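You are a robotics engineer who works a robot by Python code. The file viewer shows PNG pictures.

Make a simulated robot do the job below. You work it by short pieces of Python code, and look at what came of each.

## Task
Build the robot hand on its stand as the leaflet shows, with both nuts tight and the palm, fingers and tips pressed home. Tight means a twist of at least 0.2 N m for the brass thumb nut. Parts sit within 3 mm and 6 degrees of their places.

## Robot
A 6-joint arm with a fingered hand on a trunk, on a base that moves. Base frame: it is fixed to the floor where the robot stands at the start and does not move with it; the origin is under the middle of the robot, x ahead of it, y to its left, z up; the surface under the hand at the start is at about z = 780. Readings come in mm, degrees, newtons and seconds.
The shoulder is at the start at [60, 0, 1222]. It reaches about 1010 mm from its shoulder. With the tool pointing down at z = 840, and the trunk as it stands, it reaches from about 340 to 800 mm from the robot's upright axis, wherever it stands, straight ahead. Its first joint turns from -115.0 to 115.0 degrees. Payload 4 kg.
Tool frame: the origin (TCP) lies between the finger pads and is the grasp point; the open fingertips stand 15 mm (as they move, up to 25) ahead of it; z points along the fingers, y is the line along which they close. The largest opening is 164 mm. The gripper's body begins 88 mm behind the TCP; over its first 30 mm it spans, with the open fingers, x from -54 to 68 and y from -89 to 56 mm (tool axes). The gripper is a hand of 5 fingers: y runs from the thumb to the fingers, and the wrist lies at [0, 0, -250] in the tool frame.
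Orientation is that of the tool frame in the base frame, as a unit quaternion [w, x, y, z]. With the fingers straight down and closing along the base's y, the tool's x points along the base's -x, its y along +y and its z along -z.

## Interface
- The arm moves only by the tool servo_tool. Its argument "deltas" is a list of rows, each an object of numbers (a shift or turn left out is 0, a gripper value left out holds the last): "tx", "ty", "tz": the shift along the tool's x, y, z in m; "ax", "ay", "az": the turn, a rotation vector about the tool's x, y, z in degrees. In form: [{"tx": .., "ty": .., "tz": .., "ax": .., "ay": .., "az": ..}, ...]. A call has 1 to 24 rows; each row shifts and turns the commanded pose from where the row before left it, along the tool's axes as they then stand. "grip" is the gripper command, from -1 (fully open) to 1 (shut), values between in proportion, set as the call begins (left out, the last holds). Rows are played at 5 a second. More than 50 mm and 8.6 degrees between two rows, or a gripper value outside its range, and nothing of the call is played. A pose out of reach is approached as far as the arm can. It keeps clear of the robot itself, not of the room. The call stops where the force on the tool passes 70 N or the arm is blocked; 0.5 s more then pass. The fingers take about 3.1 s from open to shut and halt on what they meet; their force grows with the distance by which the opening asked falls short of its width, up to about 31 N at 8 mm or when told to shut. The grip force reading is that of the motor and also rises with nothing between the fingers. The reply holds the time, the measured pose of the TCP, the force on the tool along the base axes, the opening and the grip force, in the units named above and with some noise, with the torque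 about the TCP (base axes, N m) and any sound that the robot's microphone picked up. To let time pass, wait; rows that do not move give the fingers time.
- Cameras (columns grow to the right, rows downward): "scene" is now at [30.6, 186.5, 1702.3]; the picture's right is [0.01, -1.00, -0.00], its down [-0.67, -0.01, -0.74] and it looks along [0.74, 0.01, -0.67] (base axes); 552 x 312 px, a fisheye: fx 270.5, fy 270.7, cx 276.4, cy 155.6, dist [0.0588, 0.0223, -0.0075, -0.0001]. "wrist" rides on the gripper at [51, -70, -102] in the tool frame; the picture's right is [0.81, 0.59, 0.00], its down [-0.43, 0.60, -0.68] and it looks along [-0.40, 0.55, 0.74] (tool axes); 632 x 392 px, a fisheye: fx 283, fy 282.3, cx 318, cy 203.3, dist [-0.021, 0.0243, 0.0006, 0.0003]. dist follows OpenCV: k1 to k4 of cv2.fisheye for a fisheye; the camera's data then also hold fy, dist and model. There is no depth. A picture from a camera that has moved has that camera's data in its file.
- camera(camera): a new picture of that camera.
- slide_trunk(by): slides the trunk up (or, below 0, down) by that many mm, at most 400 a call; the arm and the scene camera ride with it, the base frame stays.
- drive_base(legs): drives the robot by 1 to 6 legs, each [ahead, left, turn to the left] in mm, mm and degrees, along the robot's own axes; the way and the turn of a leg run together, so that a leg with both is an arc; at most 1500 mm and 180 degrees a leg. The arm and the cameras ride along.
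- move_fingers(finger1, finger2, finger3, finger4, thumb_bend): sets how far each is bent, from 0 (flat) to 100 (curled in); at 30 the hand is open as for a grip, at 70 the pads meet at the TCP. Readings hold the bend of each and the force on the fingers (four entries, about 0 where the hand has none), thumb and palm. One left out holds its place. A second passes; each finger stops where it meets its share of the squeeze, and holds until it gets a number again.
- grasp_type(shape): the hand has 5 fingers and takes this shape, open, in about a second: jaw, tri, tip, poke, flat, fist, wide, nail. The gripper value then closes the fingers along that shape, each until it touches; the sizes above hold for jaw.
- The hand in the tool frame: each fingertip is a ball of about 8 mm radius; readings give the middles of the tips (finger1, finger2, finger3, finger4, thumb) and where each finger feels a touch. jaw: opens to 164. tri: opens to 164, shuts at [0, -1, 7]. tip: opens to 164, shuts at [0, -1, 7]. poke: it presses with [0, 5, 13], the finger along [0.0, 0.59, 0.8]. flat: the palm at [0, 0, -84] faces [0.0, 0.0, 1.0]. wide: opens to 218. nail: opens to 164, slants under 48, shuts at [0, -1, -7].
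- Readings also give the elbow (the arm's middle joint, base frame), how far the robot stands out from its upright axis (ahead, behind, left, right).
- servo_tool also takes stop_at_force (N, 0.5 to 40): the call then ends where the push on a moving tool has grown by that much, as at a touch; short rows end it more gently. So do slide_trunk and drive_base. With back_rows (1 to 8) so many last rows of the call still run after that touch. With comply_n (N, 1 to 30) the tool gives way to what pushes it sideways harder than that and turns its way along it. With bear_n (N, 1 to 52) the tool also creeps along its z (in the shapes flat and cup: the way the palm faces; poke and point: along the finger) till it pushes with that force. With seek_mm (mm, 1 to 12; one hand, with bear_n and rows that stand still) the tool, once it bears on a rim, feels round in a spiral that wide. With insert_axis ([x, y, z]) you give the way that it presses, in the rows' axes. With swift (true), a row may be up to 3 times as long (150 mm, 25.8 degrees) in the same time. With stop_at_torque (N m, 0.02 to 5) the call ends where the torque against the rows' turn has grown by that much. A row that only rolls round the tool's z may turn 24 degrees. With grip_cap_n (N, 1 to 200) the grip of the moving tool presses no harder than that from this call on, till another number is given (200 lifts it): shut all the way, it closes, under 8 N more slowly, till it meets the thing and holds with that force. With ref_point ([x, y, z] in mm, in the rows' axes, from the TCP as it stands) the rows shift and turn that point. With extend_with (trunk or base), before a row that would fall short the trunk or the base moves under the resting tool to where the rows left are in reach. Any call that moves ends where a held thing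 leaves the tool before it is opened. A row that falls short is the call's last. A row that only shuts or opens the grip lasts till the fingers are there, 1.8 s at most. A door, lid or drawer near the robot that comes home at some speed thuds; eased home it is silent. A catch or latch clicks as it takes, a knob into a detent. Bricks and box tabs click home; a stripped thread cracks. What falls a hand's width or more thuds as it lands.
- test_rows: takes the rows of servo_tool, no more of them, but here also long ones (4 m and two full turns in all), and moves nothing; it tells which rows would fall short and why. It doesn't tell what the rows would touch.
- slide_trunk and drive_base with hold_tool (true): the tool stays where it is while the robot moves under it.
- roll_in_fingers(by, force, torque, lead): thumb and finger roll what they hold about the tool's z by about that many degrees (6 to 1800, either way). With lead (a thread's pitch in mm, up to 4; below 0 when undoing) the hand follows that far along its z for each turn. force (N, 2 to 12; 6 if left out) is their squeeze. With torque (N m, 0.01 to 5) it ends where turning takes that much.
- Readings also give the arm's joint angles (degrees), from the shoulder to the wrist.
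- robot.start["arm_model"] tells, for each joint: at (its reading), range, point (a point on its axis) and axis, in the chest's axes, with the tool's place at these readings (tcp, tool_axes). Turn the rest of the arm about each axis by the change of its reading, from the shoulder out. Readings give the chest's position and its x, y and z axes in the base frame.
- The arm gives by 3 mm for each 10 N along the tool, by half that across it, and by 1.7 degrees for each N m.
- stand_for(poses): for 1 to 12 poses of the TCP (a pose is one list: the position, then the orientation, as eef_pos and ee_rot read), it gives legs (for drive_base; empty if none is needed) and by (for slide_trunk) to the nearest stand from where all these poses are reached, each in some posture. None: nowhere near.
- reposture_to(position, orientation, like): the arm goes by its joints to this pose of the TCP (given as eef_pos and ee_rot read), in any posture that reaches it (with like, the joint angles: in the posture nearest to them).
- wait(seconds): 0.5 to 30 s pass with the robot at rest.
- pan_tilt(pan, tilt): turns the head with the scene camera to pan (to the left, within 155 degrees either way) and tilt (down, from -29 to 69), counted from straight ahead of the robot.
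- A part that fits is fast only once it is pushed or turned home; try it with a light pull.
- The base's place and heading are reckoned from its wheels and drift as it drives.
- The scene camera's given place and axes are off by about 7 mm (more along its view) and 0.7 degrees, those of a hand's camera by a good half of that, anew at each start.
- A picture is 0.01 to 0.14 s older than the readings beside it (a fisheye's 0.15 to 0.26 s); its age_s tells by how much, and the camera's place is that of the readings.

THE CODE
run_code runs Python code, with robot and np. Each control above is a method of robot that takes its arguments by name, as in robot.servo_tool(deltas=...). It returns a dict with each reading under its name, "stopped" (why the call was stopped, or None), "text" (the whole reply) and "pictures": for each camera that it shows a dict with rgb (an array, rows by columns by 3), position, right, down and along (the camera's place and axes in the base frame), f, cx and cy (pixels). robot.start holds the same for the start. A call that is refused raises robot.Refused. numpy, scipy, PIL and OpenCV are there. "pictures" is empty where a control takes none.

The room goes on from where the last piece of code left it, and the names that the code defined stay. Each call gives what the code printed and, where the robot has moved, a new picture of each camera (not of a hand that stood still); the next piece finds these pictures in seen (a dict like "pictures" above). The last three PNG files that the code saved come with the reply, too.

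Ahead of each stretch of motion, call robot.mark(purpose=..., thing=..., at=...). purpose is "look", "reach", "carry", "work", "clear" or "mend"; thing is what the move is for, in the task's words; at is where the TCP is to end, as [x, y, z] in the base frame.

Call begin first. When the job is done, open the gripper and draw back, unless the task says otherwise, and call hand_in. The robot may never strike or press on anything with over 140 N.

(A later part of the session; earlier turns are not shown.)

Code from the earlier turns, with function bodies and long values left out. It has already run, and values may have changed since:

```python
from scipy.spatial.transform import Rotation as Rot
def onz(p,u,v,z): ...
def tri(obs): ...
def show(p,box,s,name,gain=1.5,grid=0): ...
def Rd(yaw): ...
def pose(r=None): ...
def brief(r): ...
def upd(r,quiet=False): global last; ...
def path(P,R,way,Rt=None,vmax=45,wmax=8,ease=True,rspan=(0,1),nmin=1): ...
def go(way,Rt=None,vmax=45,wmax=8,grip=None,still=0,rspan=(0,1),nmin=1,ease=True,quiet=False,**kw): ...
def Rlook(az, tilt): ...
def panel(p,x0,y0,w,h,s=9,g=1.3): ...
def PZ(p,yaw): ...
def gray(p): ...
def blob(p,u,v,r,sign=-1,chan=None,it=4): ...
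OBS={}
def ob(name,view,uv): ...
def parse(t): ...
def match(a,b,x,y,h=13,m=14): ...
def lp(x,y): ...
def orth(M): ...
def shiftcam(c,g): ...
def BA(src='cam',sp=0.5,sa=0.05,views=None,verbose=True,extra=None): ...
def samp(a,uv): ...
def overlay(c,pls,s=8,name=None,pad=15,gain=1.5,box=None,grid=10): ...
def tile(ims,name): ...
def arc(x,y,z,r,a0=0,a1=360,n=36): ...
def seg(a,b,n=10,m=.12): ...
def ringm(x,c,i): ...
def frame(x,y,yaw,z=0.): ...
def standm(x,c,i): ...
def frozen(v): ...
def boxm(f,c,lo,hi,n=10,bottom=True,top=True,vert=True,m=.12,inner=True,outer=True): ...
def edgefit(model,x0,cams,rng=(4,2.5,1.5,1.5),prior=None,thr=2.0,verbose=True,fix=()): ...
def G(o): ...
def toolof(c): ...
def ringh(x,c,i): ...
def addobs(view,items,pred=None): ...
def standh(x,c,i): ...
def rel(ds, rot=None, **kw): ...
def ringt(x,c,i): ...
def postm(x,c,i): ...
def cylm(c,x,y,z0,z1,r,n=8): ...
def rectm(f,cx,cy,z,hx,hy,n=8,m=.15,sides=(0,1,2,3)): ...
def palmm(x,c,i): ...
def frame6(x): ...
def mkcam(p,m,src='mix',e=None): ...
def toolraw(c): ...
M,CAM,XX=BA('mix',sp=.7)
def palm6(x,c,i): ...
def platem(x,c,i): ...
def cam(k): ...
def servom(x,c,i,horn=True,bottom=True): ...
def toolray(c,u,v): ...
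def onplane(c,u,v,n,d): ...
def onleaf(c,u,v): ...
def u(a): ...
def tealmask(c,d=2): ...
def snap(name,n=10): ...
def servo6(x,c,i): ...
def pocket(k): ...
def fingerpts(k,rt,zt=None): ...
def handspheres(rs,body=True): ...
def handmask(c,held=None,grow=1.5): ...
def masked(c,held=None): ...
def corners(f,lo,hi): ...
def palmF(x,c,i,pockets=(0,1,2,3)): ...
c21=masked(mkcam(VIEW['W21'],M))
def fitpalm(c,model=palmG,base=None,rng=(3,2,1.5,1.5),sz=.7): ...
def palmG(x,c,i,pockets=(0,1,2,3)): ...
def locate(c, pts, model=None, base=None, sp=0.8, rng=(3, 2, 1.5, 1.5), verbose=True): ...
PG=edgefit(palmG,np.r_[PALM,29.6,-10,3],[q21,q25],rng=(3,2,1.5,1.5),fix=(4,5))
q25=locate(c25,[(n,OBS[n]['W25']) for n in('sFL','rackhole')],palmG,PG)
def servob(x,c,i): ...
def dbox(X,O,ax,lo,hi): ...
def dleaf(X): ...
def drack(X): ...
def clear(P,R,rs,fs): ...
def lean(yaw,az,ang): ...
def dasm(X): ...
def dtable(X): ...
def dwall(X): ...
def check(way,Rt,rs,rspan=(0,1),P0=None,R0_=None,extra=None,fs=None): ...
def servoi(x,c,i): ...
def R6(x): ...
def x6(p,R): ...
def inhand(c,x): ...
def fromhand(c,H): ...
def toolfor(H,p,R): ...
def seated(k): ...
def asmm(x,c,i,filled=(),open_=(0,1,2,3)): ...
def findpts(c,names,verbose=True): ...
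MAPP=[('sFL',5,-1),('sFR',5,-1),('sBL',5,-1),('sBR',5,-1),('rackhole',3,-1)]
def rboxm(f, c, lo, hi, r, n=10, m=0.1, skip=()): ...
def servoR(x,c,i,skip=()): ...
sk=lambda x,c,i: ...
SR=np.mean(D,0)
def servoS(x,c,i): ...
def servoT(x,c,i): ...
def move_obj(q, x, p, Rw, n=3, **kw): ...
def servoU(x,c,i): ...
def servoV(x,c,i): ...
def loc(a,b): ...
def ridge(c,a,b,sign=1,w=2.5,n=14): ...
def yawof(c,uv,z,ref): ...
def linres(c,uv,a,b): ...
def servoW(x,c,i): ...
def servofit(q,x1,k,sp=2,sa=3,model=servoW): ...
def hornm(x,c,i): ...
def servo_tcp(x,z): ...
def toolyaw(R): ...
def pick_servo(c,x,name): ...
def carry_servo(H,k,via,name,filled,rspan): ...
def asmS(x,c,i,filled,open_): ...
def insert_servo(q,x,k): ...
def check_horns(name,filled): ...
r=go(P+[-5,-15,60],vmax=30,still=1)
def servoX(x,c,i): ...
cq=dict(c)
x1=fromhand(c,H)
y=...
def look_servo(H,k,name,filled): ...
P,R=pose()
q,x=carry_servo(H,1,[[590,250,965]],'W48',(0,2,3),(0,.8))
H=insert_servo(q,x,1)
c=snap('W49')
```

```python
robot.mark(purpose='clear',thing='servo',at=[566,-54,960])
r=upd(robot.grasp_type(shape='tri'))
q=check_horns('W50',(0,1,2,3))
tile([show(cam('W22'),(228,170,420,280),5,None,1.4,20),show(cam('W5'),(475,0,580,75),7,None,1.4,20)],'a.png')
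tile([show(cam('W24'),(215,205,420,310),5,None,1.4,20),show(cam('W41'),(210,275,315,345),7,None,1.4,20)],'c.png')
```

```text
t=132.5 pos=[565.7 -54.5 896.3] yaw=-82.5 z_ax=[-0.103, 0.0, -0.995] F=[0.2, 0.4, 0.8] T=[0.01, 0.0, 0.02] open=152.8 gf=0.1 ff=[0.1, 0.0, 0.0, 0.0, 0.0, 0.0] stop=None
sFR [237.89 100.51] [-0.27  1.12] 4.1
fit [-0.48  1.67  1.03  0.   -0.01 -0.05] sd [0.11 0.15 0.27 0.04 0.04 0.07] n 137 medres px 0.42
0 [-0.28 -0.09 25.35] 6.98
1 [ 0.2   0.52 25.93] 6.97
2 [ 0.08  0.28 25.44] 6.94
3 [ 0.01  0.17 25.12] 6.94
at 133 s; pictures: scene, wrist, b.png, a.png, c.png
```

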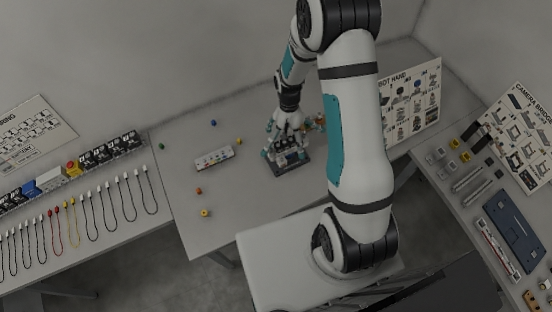

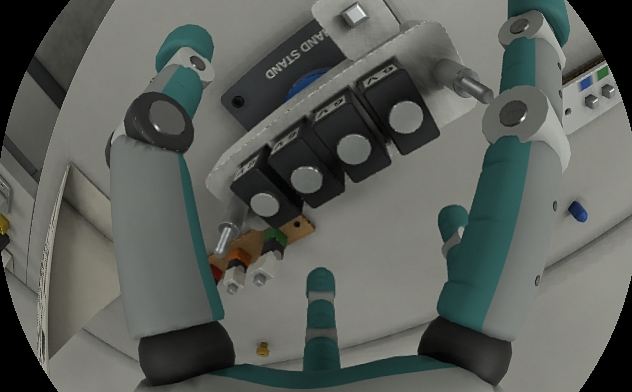

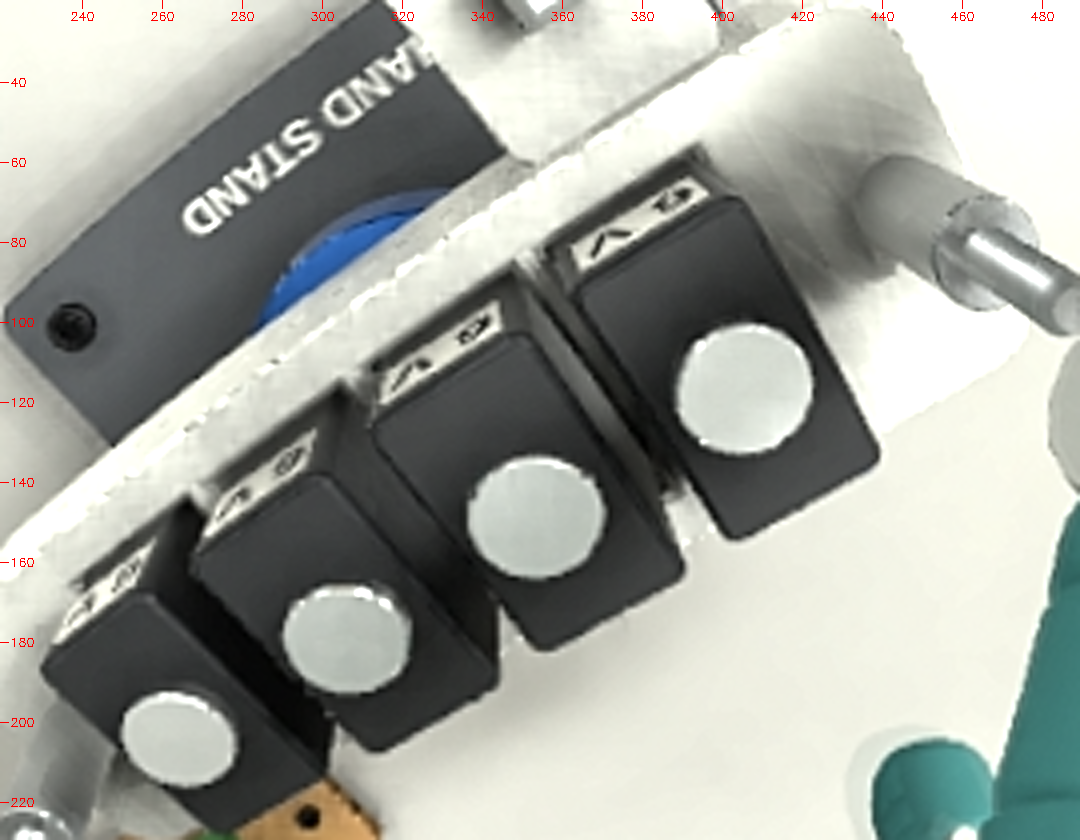

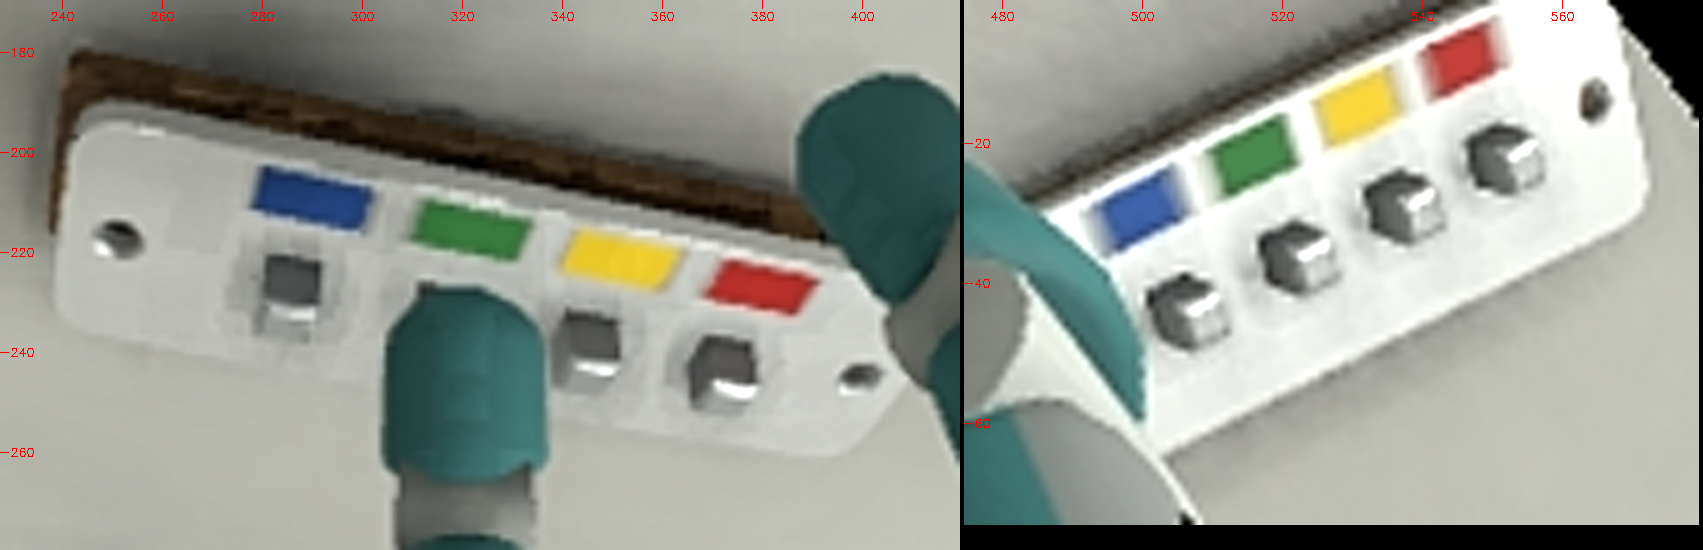

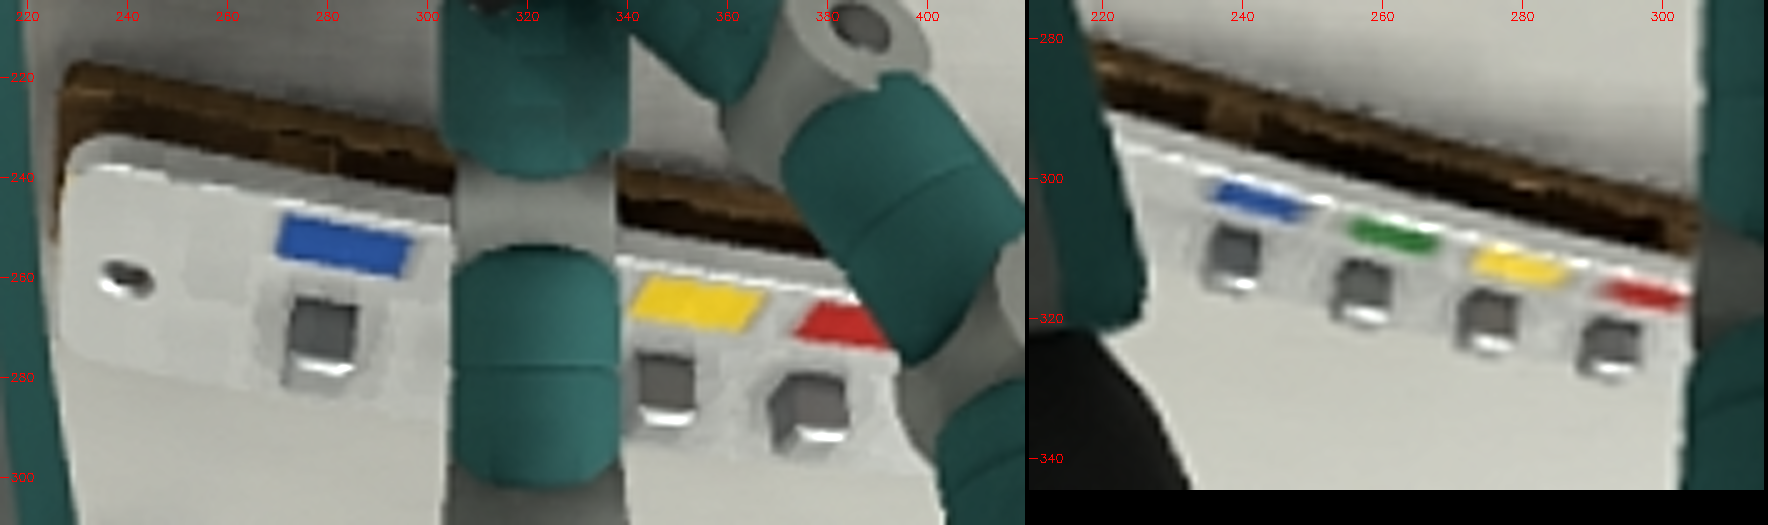

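```python
# pose6, hole r, mark x, mark hx, mark hy, half width, half length, thickness, peg half, peg height
def coverm(x,c,i,holes=True,outline=True,pegs=True):
    f=frame6(x);o=[]
    for k in range(4): o+=rectm(f,x[7],(k-1.5)*25,0,x[8],x[9],6,.2)
    if holes:
        for s in(1,-1):
            p=f([0,s*66,0]);az=np.arctan2(p[1]-c['position'][1],p[0]-c['position'][0])-np.radians(x[3]);a=az+np.pi+np.linspace(-1.4,1.4,10)
            o+=[(f(np.stack([x[6]*np.cos(a),x[6]*np.sin(a)+s*66,a*0-.3],1)),0)]
    if outline: o+=rboxm(f,c,(-x[10],-x[11],-x[12]),(x[10],x[11],0),.8,14,.12,skip=[(2,a,b) for a in(0,1) for b in(0,1)])
    if pegs:
        for k in range(4):
            f2=lambda p,k=k:f(np.asarray(p,float)+[0,(k-1.5)*25,0])
            o+=boxm(f2,c,(-x[13],-x[13],0),(x[13],x[13],x[14]-1),5,top=False,m=.2)
    return o
cs=[masked(cam(k)) for k in('W22','W24','W5','W8')]
X,e=tri([(cs[0],399,245),(cs[2],564.5,13.7)]);hR=XX['plholeR'];print(X,e,hR,np.linalg.norm(X-hR))
m=(X+hR)/2;d=X-hR;yw=np.degrees(np.arctan2(d[1],d[0]))-90
print((onz(cs[0],np.array([279,302.,377,393]),np.array([203,210.,230,225]),801.)-m)@Rot.from_euler('z',yw,degrees=True).as_matrix())
CV=edgefit(coverm,[m[0],m[1],801,yw,0,0,3.5,-17,5,9.5,24,76,5,4.5,10],[cs[0]],rng=(4,3,2,1.5,1.5),fix=(4,5,12,14),prior=lambda y:[(y[2]-801)/.5])
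tile([overlay(cs[0],coverm(CV,cs[0],0),8,pad=6,gain=1.3)],'a.png')
```

```text
[618.7  288.8  801.85] [array([-0.43, -0.42]), array([ 0.42, -0.01])] [639.24 158.99 801.02] 131.4254174084768
[[-20.79 -45.53  -0.43]
 [-18.36 -27.09  -0.43]
 [-12.42  38.47  -0.43]
 [-21.63  49.2   -0.43]]
fit [629.36 225.32 801.49   8.97   0.     0.     3.79 -17.45   4.94   8.77  25.69  75.85   5.     4.37  10.  ] sd [0.35 0.18 0.35 0.16 0.25 0.21 0.13 0.11 0.23 0.23 0.09] n 188 medres px 0.15
at 133 s; pictures: a.png
```

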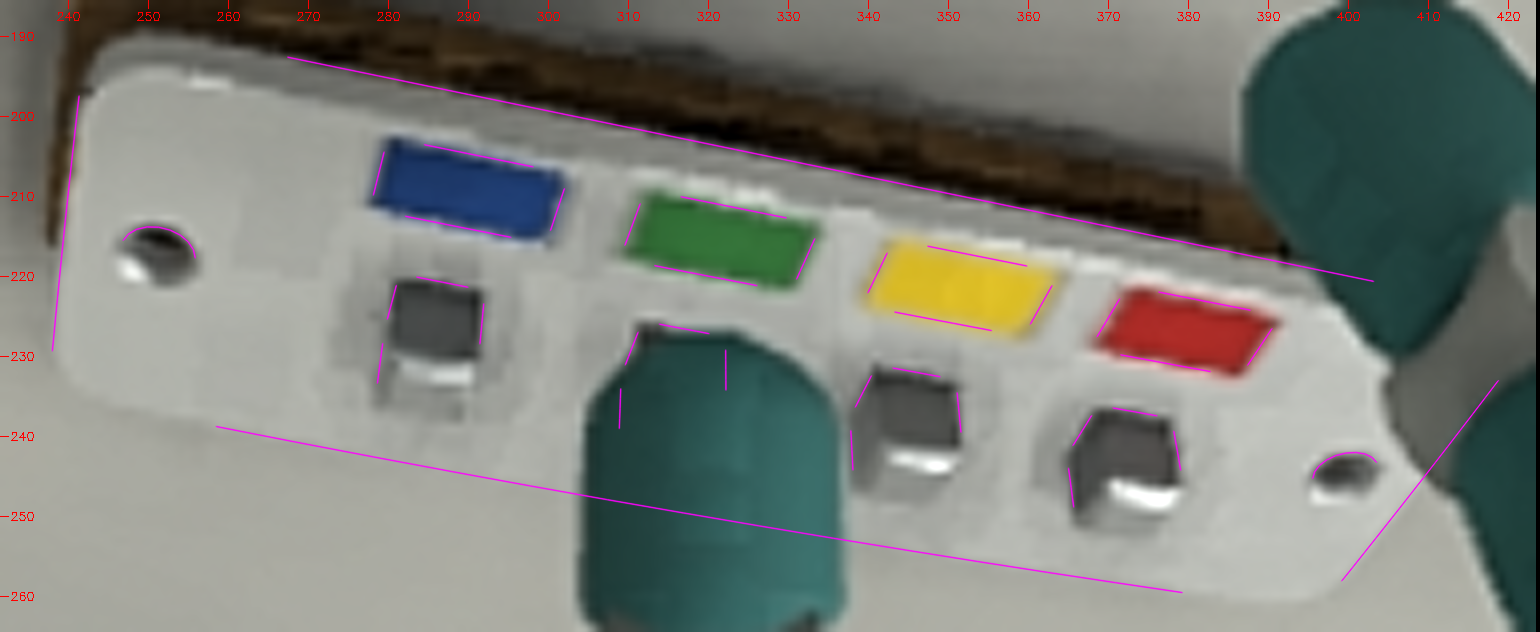

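```python
T=np.array([629.2+.5,224.6,850]);Rt=Rd(-81);P,R=pose()
way=[P+[0,0,65],[615,170,955],T];rs=[118,50,50,118,50]
o=check(way,Rt,rs,(.1,.8))
robot.mark(purpose='reach',thing='cover plate',at=[629.7,224.6,804.5])
r=go(way,Rt,vmax=40,rspan=(.1,.8),still=1,grip=G(86));print(r['fingertips'])
c=snap('W51');cm=masked(c)
CV=edgefit(coverm,CV,[cm],rng=(5,3,2,1.5,1.5),fix=(4,5,12,14));print(c['tool'][0])
overlay(c,coverm(CV,c,0),6,'a.png',pad=10,gain=1.3);
```

```text
{'leaf': (163.7, np.float64(0.08)), 'rack': (71.8, np.float64(0.0)), 'asm': (26.4, np.float64(0.36)), 'table': (54.4, np.float64(0.98)), 'wall': (228.7, np.float64(0.98))} every row is in reach
t=135.9 pos=[630.3 227.1 850. ] yaw=-80.9 z_ax=[-0.001, -0.004, -1.0] F=[-0.4, 0.0, -0.2] T=[-0.04, 0.01, -0.01] open=85.9 gf=0.1 ff=[0.1, 0.0, 0.0, 0.0, 0.1, 0.0] stop=None
    joints allow a turn about the tool's z of: [150.0, -190.0]
[[108.8, -35.4, -7.5], [29.9, 41.3, 5.8], [-30.6, 41.2, 6.5], [-110.0, -35.6, -7.9], [0.1, -50.5, 6.5]]
fit [629.11 226.66 802.26   9.01   0.     0.     4.12 -17.76   4.9    8.53  25.11  75.64   5.     4.49  10.  ] sd [0.14 0.07 0.26 0.07 0.13 0.09 0.06 0.11 0.12 0.16 0.05] n 257 medres px 0.15
[630.04 227.9  850.  ]
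at 136 s; pictures: scene, wrist, a.png
```

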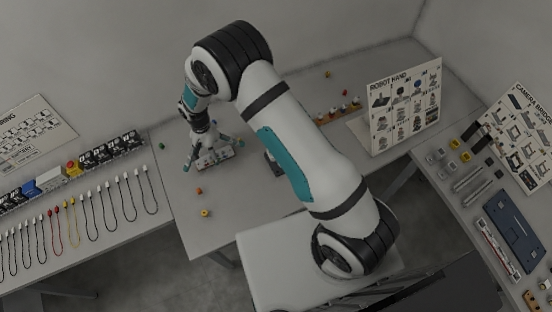

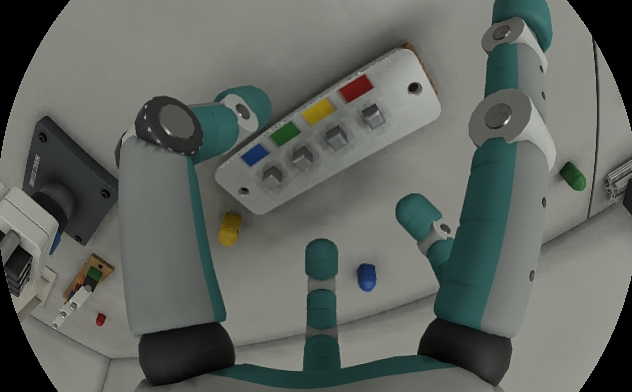

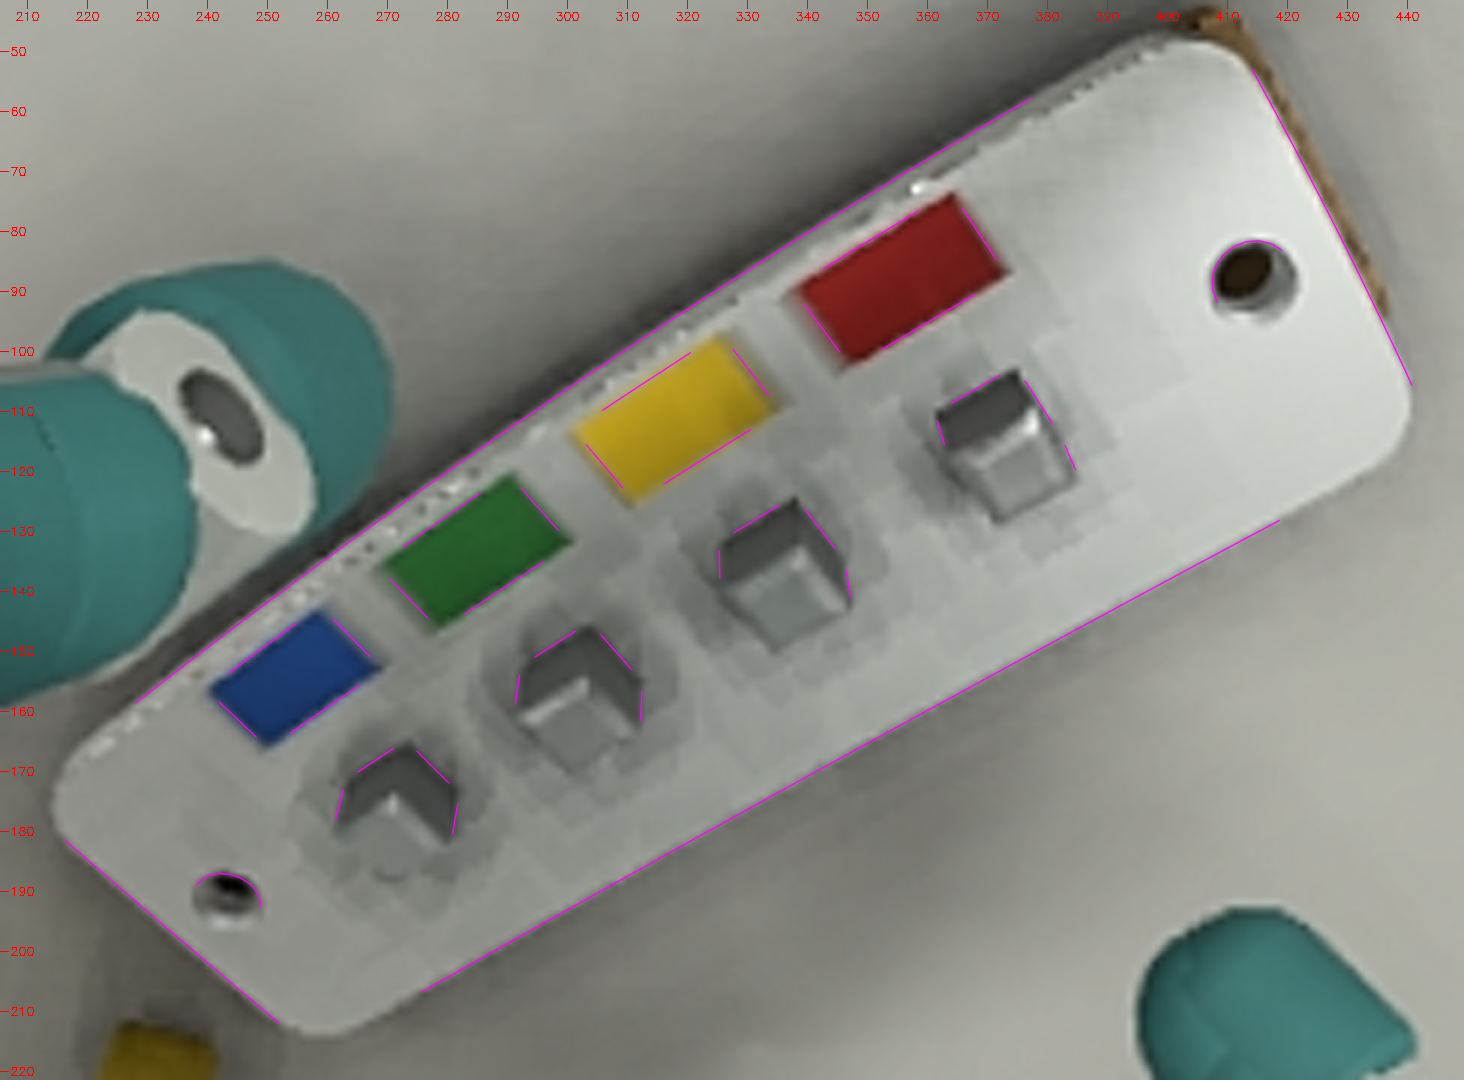

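```python
Pc,Rc=c['tool'];d=np.array([CV[0],CV[1],CV[2]-2.7+5.5])+3*u(9)-Pc;print(d)
h=d*[1,1,0];v=d*[0,0,1]
r=rel([h*.5+v*.15,h*.5+v*.25,v*.28,v*.2,v*.12],rot=[[.2,-.05,0]])
r=upd(robot.servo_tool(deltas=[{'tx':0.}]*3,grip=1.,grip_cap_n=16));print(r['fingertips'])
c=snap('W52');cm=masked(c)
x=edgefit(coverm,CV,[cm],rng=(6,4,3,2,1.5,1.5),fix=tuple(range(6,15)));H=inhand(c,x);print(H[0],[ (H[1].T@(np.array(t)-H[0])).round(1) for t in r['fingertips']])
overlay(c,coverm(x,c,0),4,'a.png',pad=10,gain=1.3);
```

```text
[  2.03  -0.78 -44.94]
t=137.4 pos=[633.1 225.3 805.8] yaw=-80.9 z_ax=[-0.001, -0.002, -1.0] F=[-1.2, -0.4, -0.8] T=[0.02, -0.01, 0.01] open=85.9 gf=0.1 ff=[0.0, 0.1, 0.0, 0.0, 0.1, 0.0] stop=None
    joints allow a turn about the tool's z of: [150.0, -190.0]
t=139.9 pos=[633.1 225.2 805.5] yaw=-80.9 z_ax=[-0.001, -0.002, -1.0] F=[0.1, -0.1, 0.2] T=[0.03, -0.03, -0.03] open=53.0 gf=15.9 ff=[0.0, 8.3, 7.2, 0.0, 15.6, 0.0] stop=None
    mean force: [-0.09, -0.17, 0.07] | touch: [-, [18.5, 22.2, 6.3], [-17.7, 21.9, 5.9], -, [0.2, -28.0, 6.7]] | joints allow a turn about the tool's z of: [150.0, -190.0]
[[99.3, -31.8, 0.2], [17.8, 28.3, 6.1], [-18.4, 28.3, 6.2], [-98.3, -32.0, 1.2], [-0.3, -33.4, 5.9]]
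fit [631.05 225.71 802.81   8.98  -0.01   0.34   4.12 -17.76   4.9    8.53  25.11  75.64   5.     4.49  10.  ] sd [0.09 0.05 0.14 0.13 0.2  0.28] n 203 medres px 0.18
[ 0.45 -2.38  2.73] [array([-29.8,  98.7,   2.2]), array([30.6, 17.5, -3.3]), array([ 30.8, -18.7,  -3.3]), array([-29.3, -98.9,   1.7]), array([-31. ,  -0.9,  -3.3])]
at 140 s; pictures: scene, wrist, a.png
```

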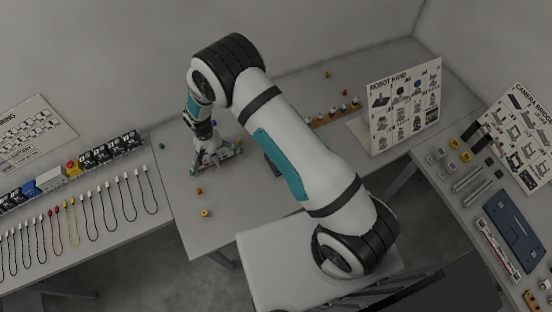

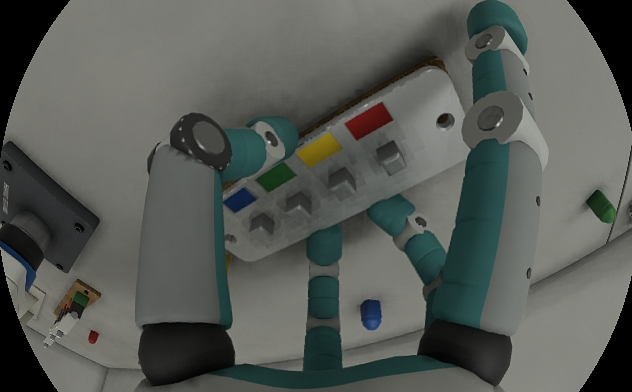

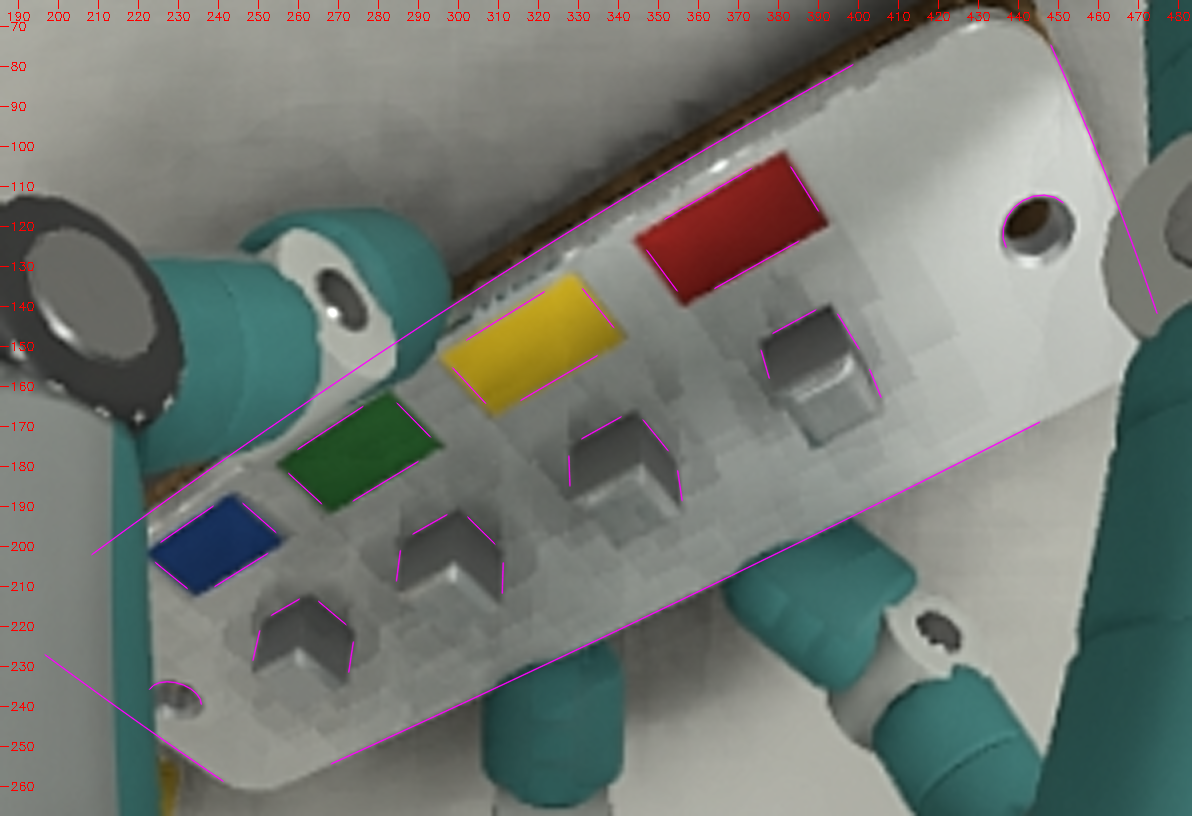

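```python
def loc_asm(k,filled):
    cm=masked(cam(k));op=tuple(j for j in range(4) if j not in filled)
    return locate(cm,findpts(cm,MAPP[:2],False),lambda x,c,i:asmS(x,c,i,filled,op),PG,rng=(4,3,2,1.5,1.5),verbose=False)
QS={k:loc_asm(k,f) for k,f in(('W28',(3,)),('W40',(2,3)),('W50',(0,1,2,3)),('W44',(0,2,3)))}
QS['W25']=q25
def L3(p): return (np.array(p)-PG[:3])@R6(PG)
print('left top',L3(tri([(QS['W25'],362,144),(QS['W28'],365,177),(QS['W40'],404.5,184),(QS['W50'],489,96.5)])[0]))
print('left shoulder',L3(tri([(QS['W25'],357,125.5),(QS['W28'],360,150),(QS['W50'],466,82.5)])[0]))
T,Rt=toolfor(H,frame6(PG)([0,0,44+6+7]),R6(PG));P,R=pose()
ex_=np.array([[*(H[0]+H[1]@[a,b,-3]),6] for a in(-20,0,20) for b in np.linspace(-70,70,9)])
way=[P+[0,0,140],[T[0]+10,T[1]+40,955],T];o=check(way,Rt,[104,33,33,104,33],extra=ex_);print(T)
robot.mark(purpose='carry',thing='cover plate',at=(T-[0,0,25]).tolist())
r=go(way,Rt,vmax=36,still=2)
c=snap('W53');cm=masked(c)
x1=np.r_[fromhand(c,H),CV[6:]]
x=edgefit(coverm,x1,[cm],rng=(4,3,2,1.5,1.5),fix=tuple(range(6,15)));print(inhand(c,x)[0],H[0])
overlay(c,coverm(x,c,0),4,'a.png',box=(170,0,500,280),gain=1.4,grid=20);
```

```text
left top [-0.38 66.45 43.59]
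left shoulder [-0.04 66.11 25.04]
{'leaf': (192.1, np.float64(0.98)), 'rack': (88.6, np.float64(0.98)), 'asm': (5.0, np.float64(0.98)), 'table': (17.8, np.float64(0.0)), 'wall': (230.3, np.float64(0.0))} every row is in reach
[552.67 -40.05 937.02]
t=143.3 pos=[551.7 -40.1 936.5] yaw=-80.9 z_ax=[0.001, 0.002, -1.0] F=[0.0, 1.1, -1.0] T=[0.05, -0.05, 0.0] open=52.6 gf=16.1 ff=[0.1, 9.5, 8.0, 0.0, 17.5, 0.0] stop=None
    mean force: [-0.07, -0.25, -1.2] | touch: [-, [19.3, 21.2, 6.0], [-19.0, 21.3, 5.8], -, [0.0, -28.7, 6.3]] | joints allow a turn about the tool's z of: [180.0, -160.0]
fit [547.59 -39.3  932.62   9.61  -0.18  -0.58   4.12 -17.76   4.9    8.53  25.11  75.64   5.     4.49  10.  ] sd [0.12 0.06 0.19 0.14 0.24 0.32] n 192 medres px 0.21
[ 0.64 -3.76  3.01] [ 0.45 -2.38  2.73]
at 143 s; pictures: scene, wrist, a.png
```

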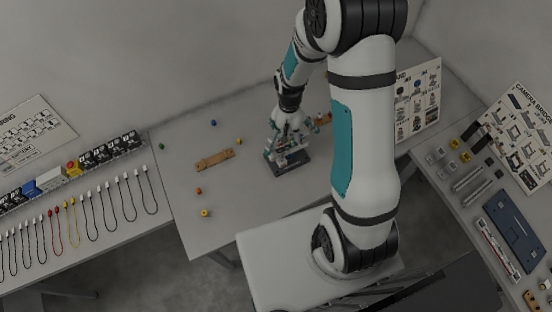

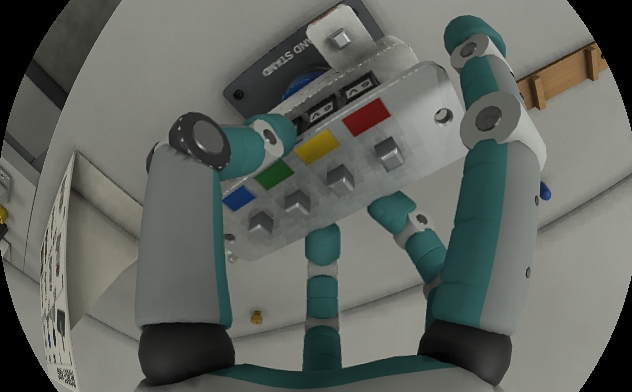

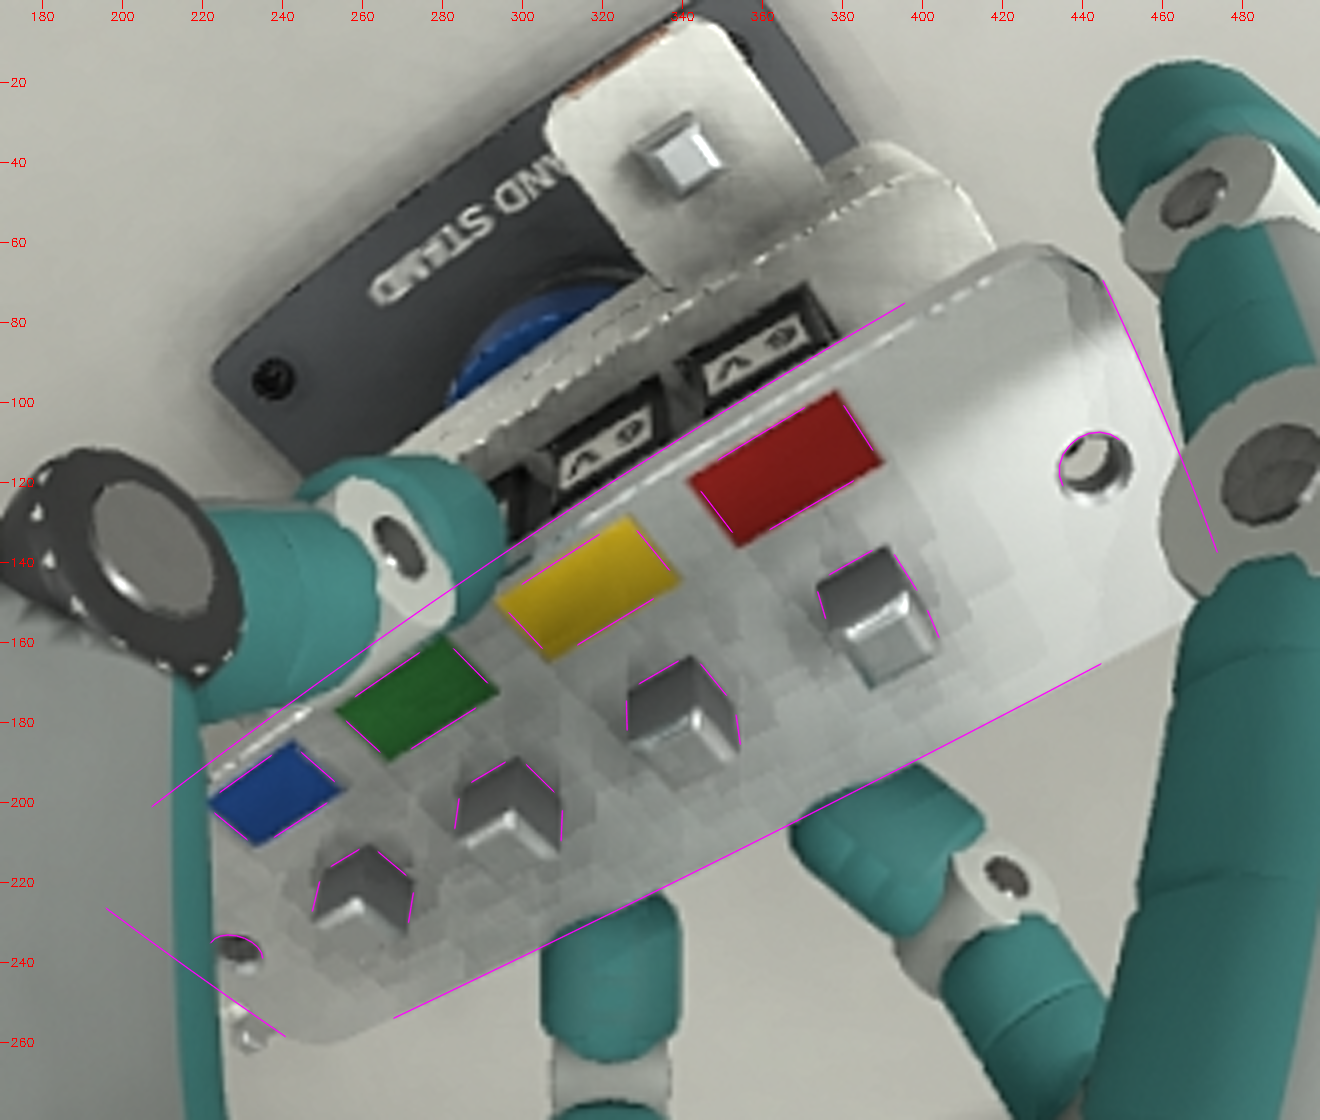

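```python
QS['W21']=locate(c21,[('sFR',OBS['sFR']['W21'])],palmG,PG,verbose=False)
# thumb peg and block in the palm frame: x,y,zbase,half,height, block y0,y1
def tpegm(x,c,i,P=None):
    f0=frame6(PG if P is None else P);f=lambda p:f0(np.asarray(p,float)+[x[0],x[1],x[2]])
    o=boxm(f,c,(-x[3],-x[3],0),(x[3],x[3],x[4]),6,top=True,inner=False,m=.2,vert=False)
    o+=[(seg(f0([-52,x[5],x[2]-.5]),f0([-28,x[5],x[2]-.5]),10,0),0)]
    return o
print(L3(tri([(QS['W25'],272.5,56),(QS['W28'],261.5,67.5),(QS['W21'],353.5,47.5),(QS['W40'],304,32)])[0]))
ks=['W21','W25','W40']
TP=edgefit(tpegm,[-43,45,-10,4.5,9,29.5],[QS[k] for k in ks],rng=(4,3,2,1.5,1.5))
tile([overlay(QS[k],tpegm(TP,QS[k],0),6,pad=8,gain=1.3) for k in ks],'a.png')
```

```text
[-47.28  49.52  -3.63]
fit [-43.61  46.18  -6.11   3.43  12.83  30.27] sd [0.08 0.07 0.27 0.06 0.42 0.13] n 99 medres px 0.2
at 143 s; pictures: a.png
```

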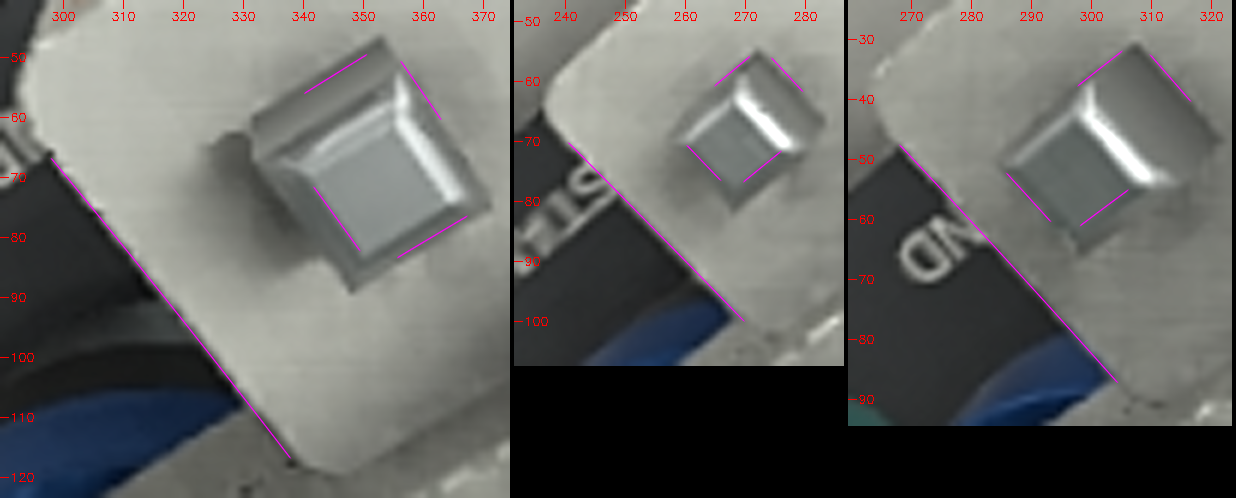

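```python
TP=edgefit(tpegm,[-42.8,45,-5,4.5,10,30.3],[QS[k] for k in ks],rng=(2,1.5,1.2,1.2),fix=(3,))
ims=[overlay(QS[k],tpegm(TP,QS[k],0),5,pad=8,gain=1.3) for k in ks]
def asmC(x,c,i):
    f=frame6(x);o=tpegm(TP,c,i,x)
    for k in range(4): o+=rectm(f,0,(k-1.5)*25.,0,17.6,10.5,sides=(3,))
    o+=[(seg(f([-55,-66,-86]),f([-55,10,-86]),20,0),0)][:0]
    return o
cm=masked(c,corners(frame6(x),(-25,-76,-6),(25,76,0)))
q=locate(cm,findpts(cm,MAPP[:2]),asmC,PG,rng=(4,3,2,1.5,1.5))
xc=edgefit(coverm,np.r_[fromhand(q,inhand(c,x)),CV[6:]],[masked(q)],rng=(2,1.5,1.5),fix=tuple(range(6,15)))
print([L3(frame6(xc)([0,s*66,-6])) for s in(1,-1)])
ims.append(overlay(q,asmC(PG,q,0),5,box=(280,10,400,140),gain=1.4,grid=20));tile(ims,'a.png')
```

```text
fit [-42.78  45.01  -6.29   4.5    8.9   30.21] sd [0.11 0.08 0.27 0.34 0.12] n 91 medres px 0.28
sFL [350.07  14.77] [ 6.65 -3.18] 1.08
sFR [237.47  95.77] [ 0.57 -1.04] 3.39
fit [-1.27 -1.36 -2.76 -0.   -0.    0.01] sd [0.34 0.21 1.04 0.04 0.04 0.04] n 52 medres px 0.19
fit [546.33 -40.65 929.87   9.62  -0.18  -0.58   4.12 -17.76   4.9    8.53  25.11  75.64   5.     4.49  10.  ] sd [0.12 0.06 0.19 0.14 0.24 0.32] n 192 medres px 0.21
[array([-4.48, 65.96, 46.39]), array([ -3.37, -66.03,  46.79])]
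at 143 s; pictures: a.png
```

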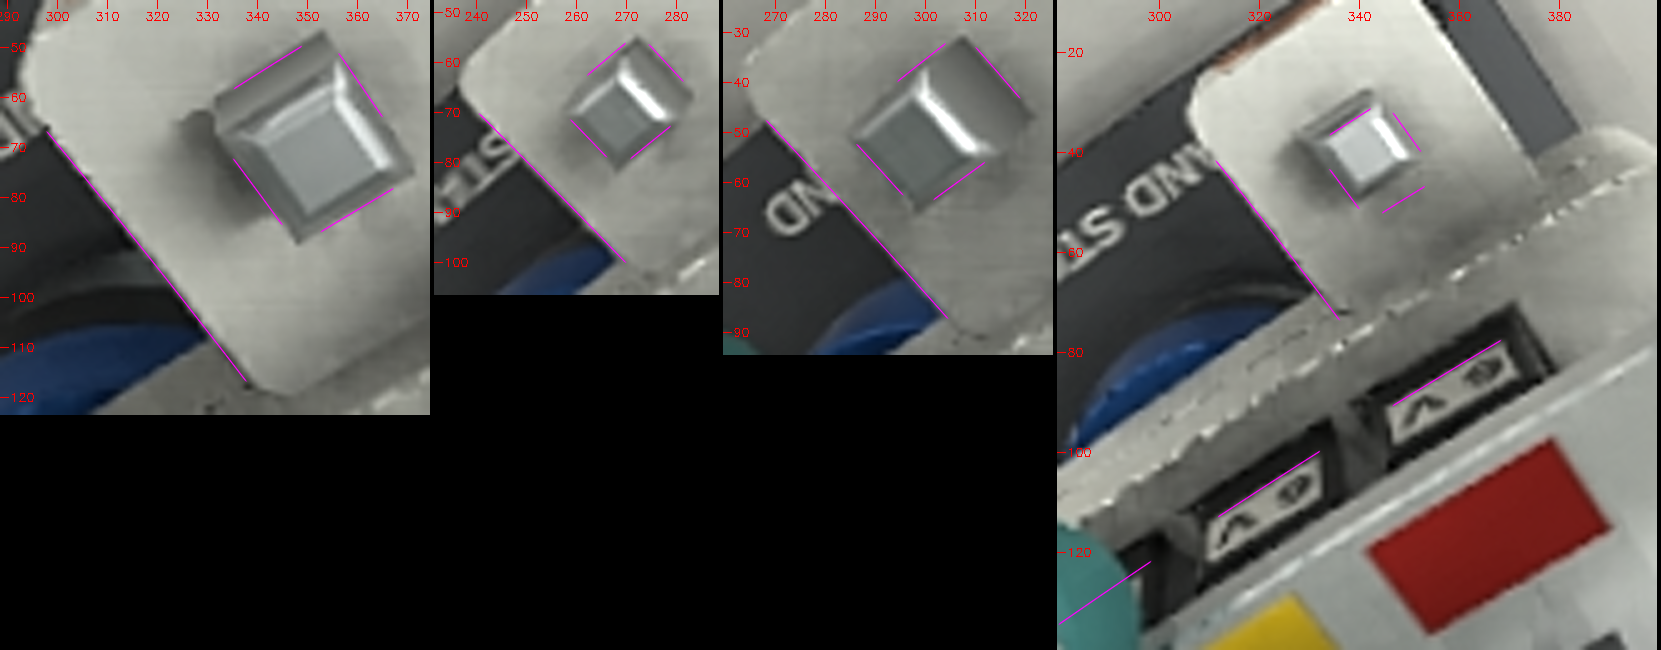

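```python
def asmC(x,c,i):
    f=frame6(x);o=tpegm(TP,c,i,x)
    for k in range(4): o+=[(p,-1) for p,_ in rectm(f,0,(k-1.5)*25.,0,17.6,10.5,sides=(3,))]
    return o
q=locate(cm,findpts(cm,MAPP[1:2]),asmC,PG,rng=(4,3,2,1.5,1.2),sp=1.2)
xc=edgefit(coverm,np.r_[fromhand(q,inhand(c,x)),CV[6:]],[masked(q)],rng=(2,1.5,1.5),fix=tuple(range(6,15)))
print([L3(frame6(xc)([0,s*66,-6])) for s in(1,-1)])
overlay(q,asmC(PG,q,0)+[arc(*frame6(PG)([0,0,-29])[:3],29,110,250)],8,'a.png',box=(220,10,400,140),gain=1.4,grid=20);
```

```text
sFR [237.47  95.77] [ 0.57 -1.04] 3.39
fit [ 0.35 -0.36  1.7   0.    0.   -0.  ] sd [0.2  0.19 0.51 0.04 0.04 0.04] n 58 medres px 0.19
fit [547.93 -39.67 934.31   9.61  -0.17  -0.57   4.12 -17.76   4.9    8.53  25.11  75.64   5.     4.49  10.  ] sd [0.12 0.06 0.19 0.14 0.24 0.32] n 192 medres px 0.21
[array([-2.73, 66.68, 50.83]), array([ -1.63, -65.31,  51.24])]
at 143 s; pictures: a.png
```

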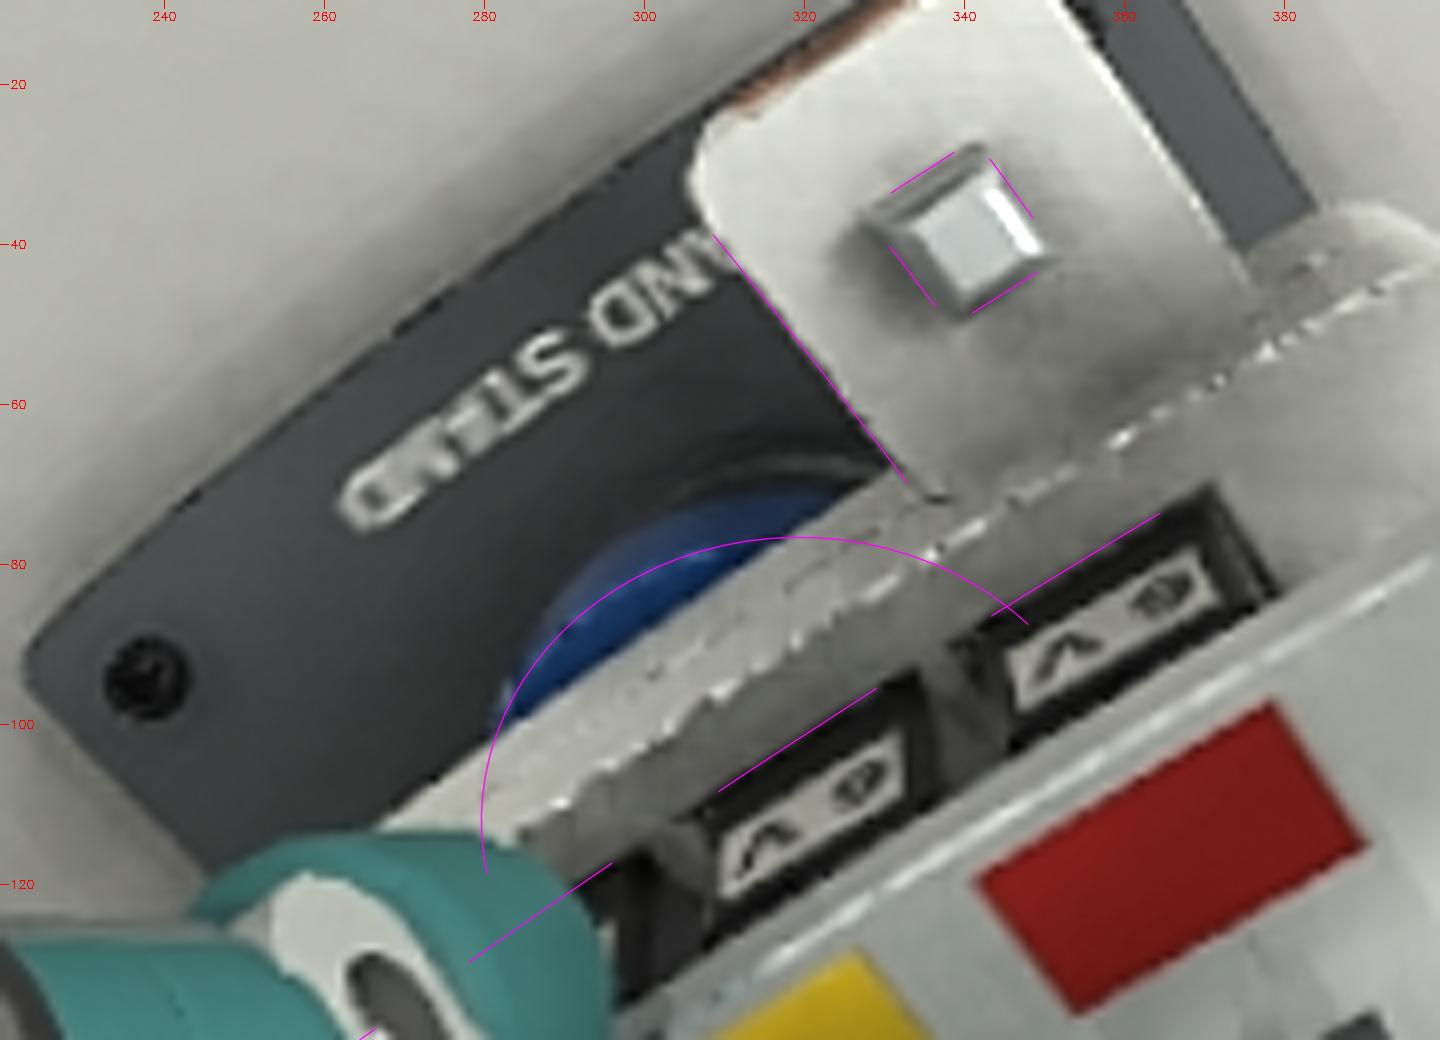

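```python
def descend_obj(q,x,p,Rw,steps,n=2,**kw):
    rows=move_obj(q,x,p,Rw,n);Hh=inhand(q,x);Rt=Rw@Hh[1].T;dn=Rt.T@[0,0,-1.]/1000
    rows+=[dict(tx=float(dn[0]*s),ty=float(dn[1]*s),tz=float(dn[2]*s)) for s in steps]
    z0=pose()[0][2];r=upd(robot.servo_tool(deltas=rows,**kw));print('went',round(z0-pose()[0][2],1));return Hh
H=descend_obj(q,xc,frame6(PG)([0,0,43.6+6+3]),R6(PG),[1.5,1.5,2,2,3,3,3,3,2,2,1.5],stop_at_force=4)
c=snap('W54');show(c,(170,0,500,280),4,'a.png',1.4,20);
```

```text
t=146.2 pos=[553.9 -40.9 911.3] yaw=-81.3 z_ax=[-0.01, 0.001, -1.0] F=[0.8, -0.2, -0.1] T=[0.03, -0.02, -0.05] open=52.1 gf=16.3 ff=[0.1, 9.4, 8.5, 0.0, 17.6, 0.0] stop=stopped in row 12: the force on the tool changed by as much as was asked; the commanded pose now lies on the row's line, as far along as the tool got
    touch: [-, [20.2, 21.6, 6.3], [-18.9, 20.5, 5.4], -, [0.1, -29.4, 5.9]] | joints allow a turn about the tool's z of: [180.0, -160.0] | stopped in row 12: the force on the tool changed by as much as was asked; the commanded pose now lies on the row's line, as far along as the tool got
went 25.2
at 146 s; pictures: scene, wrist, a.png
```

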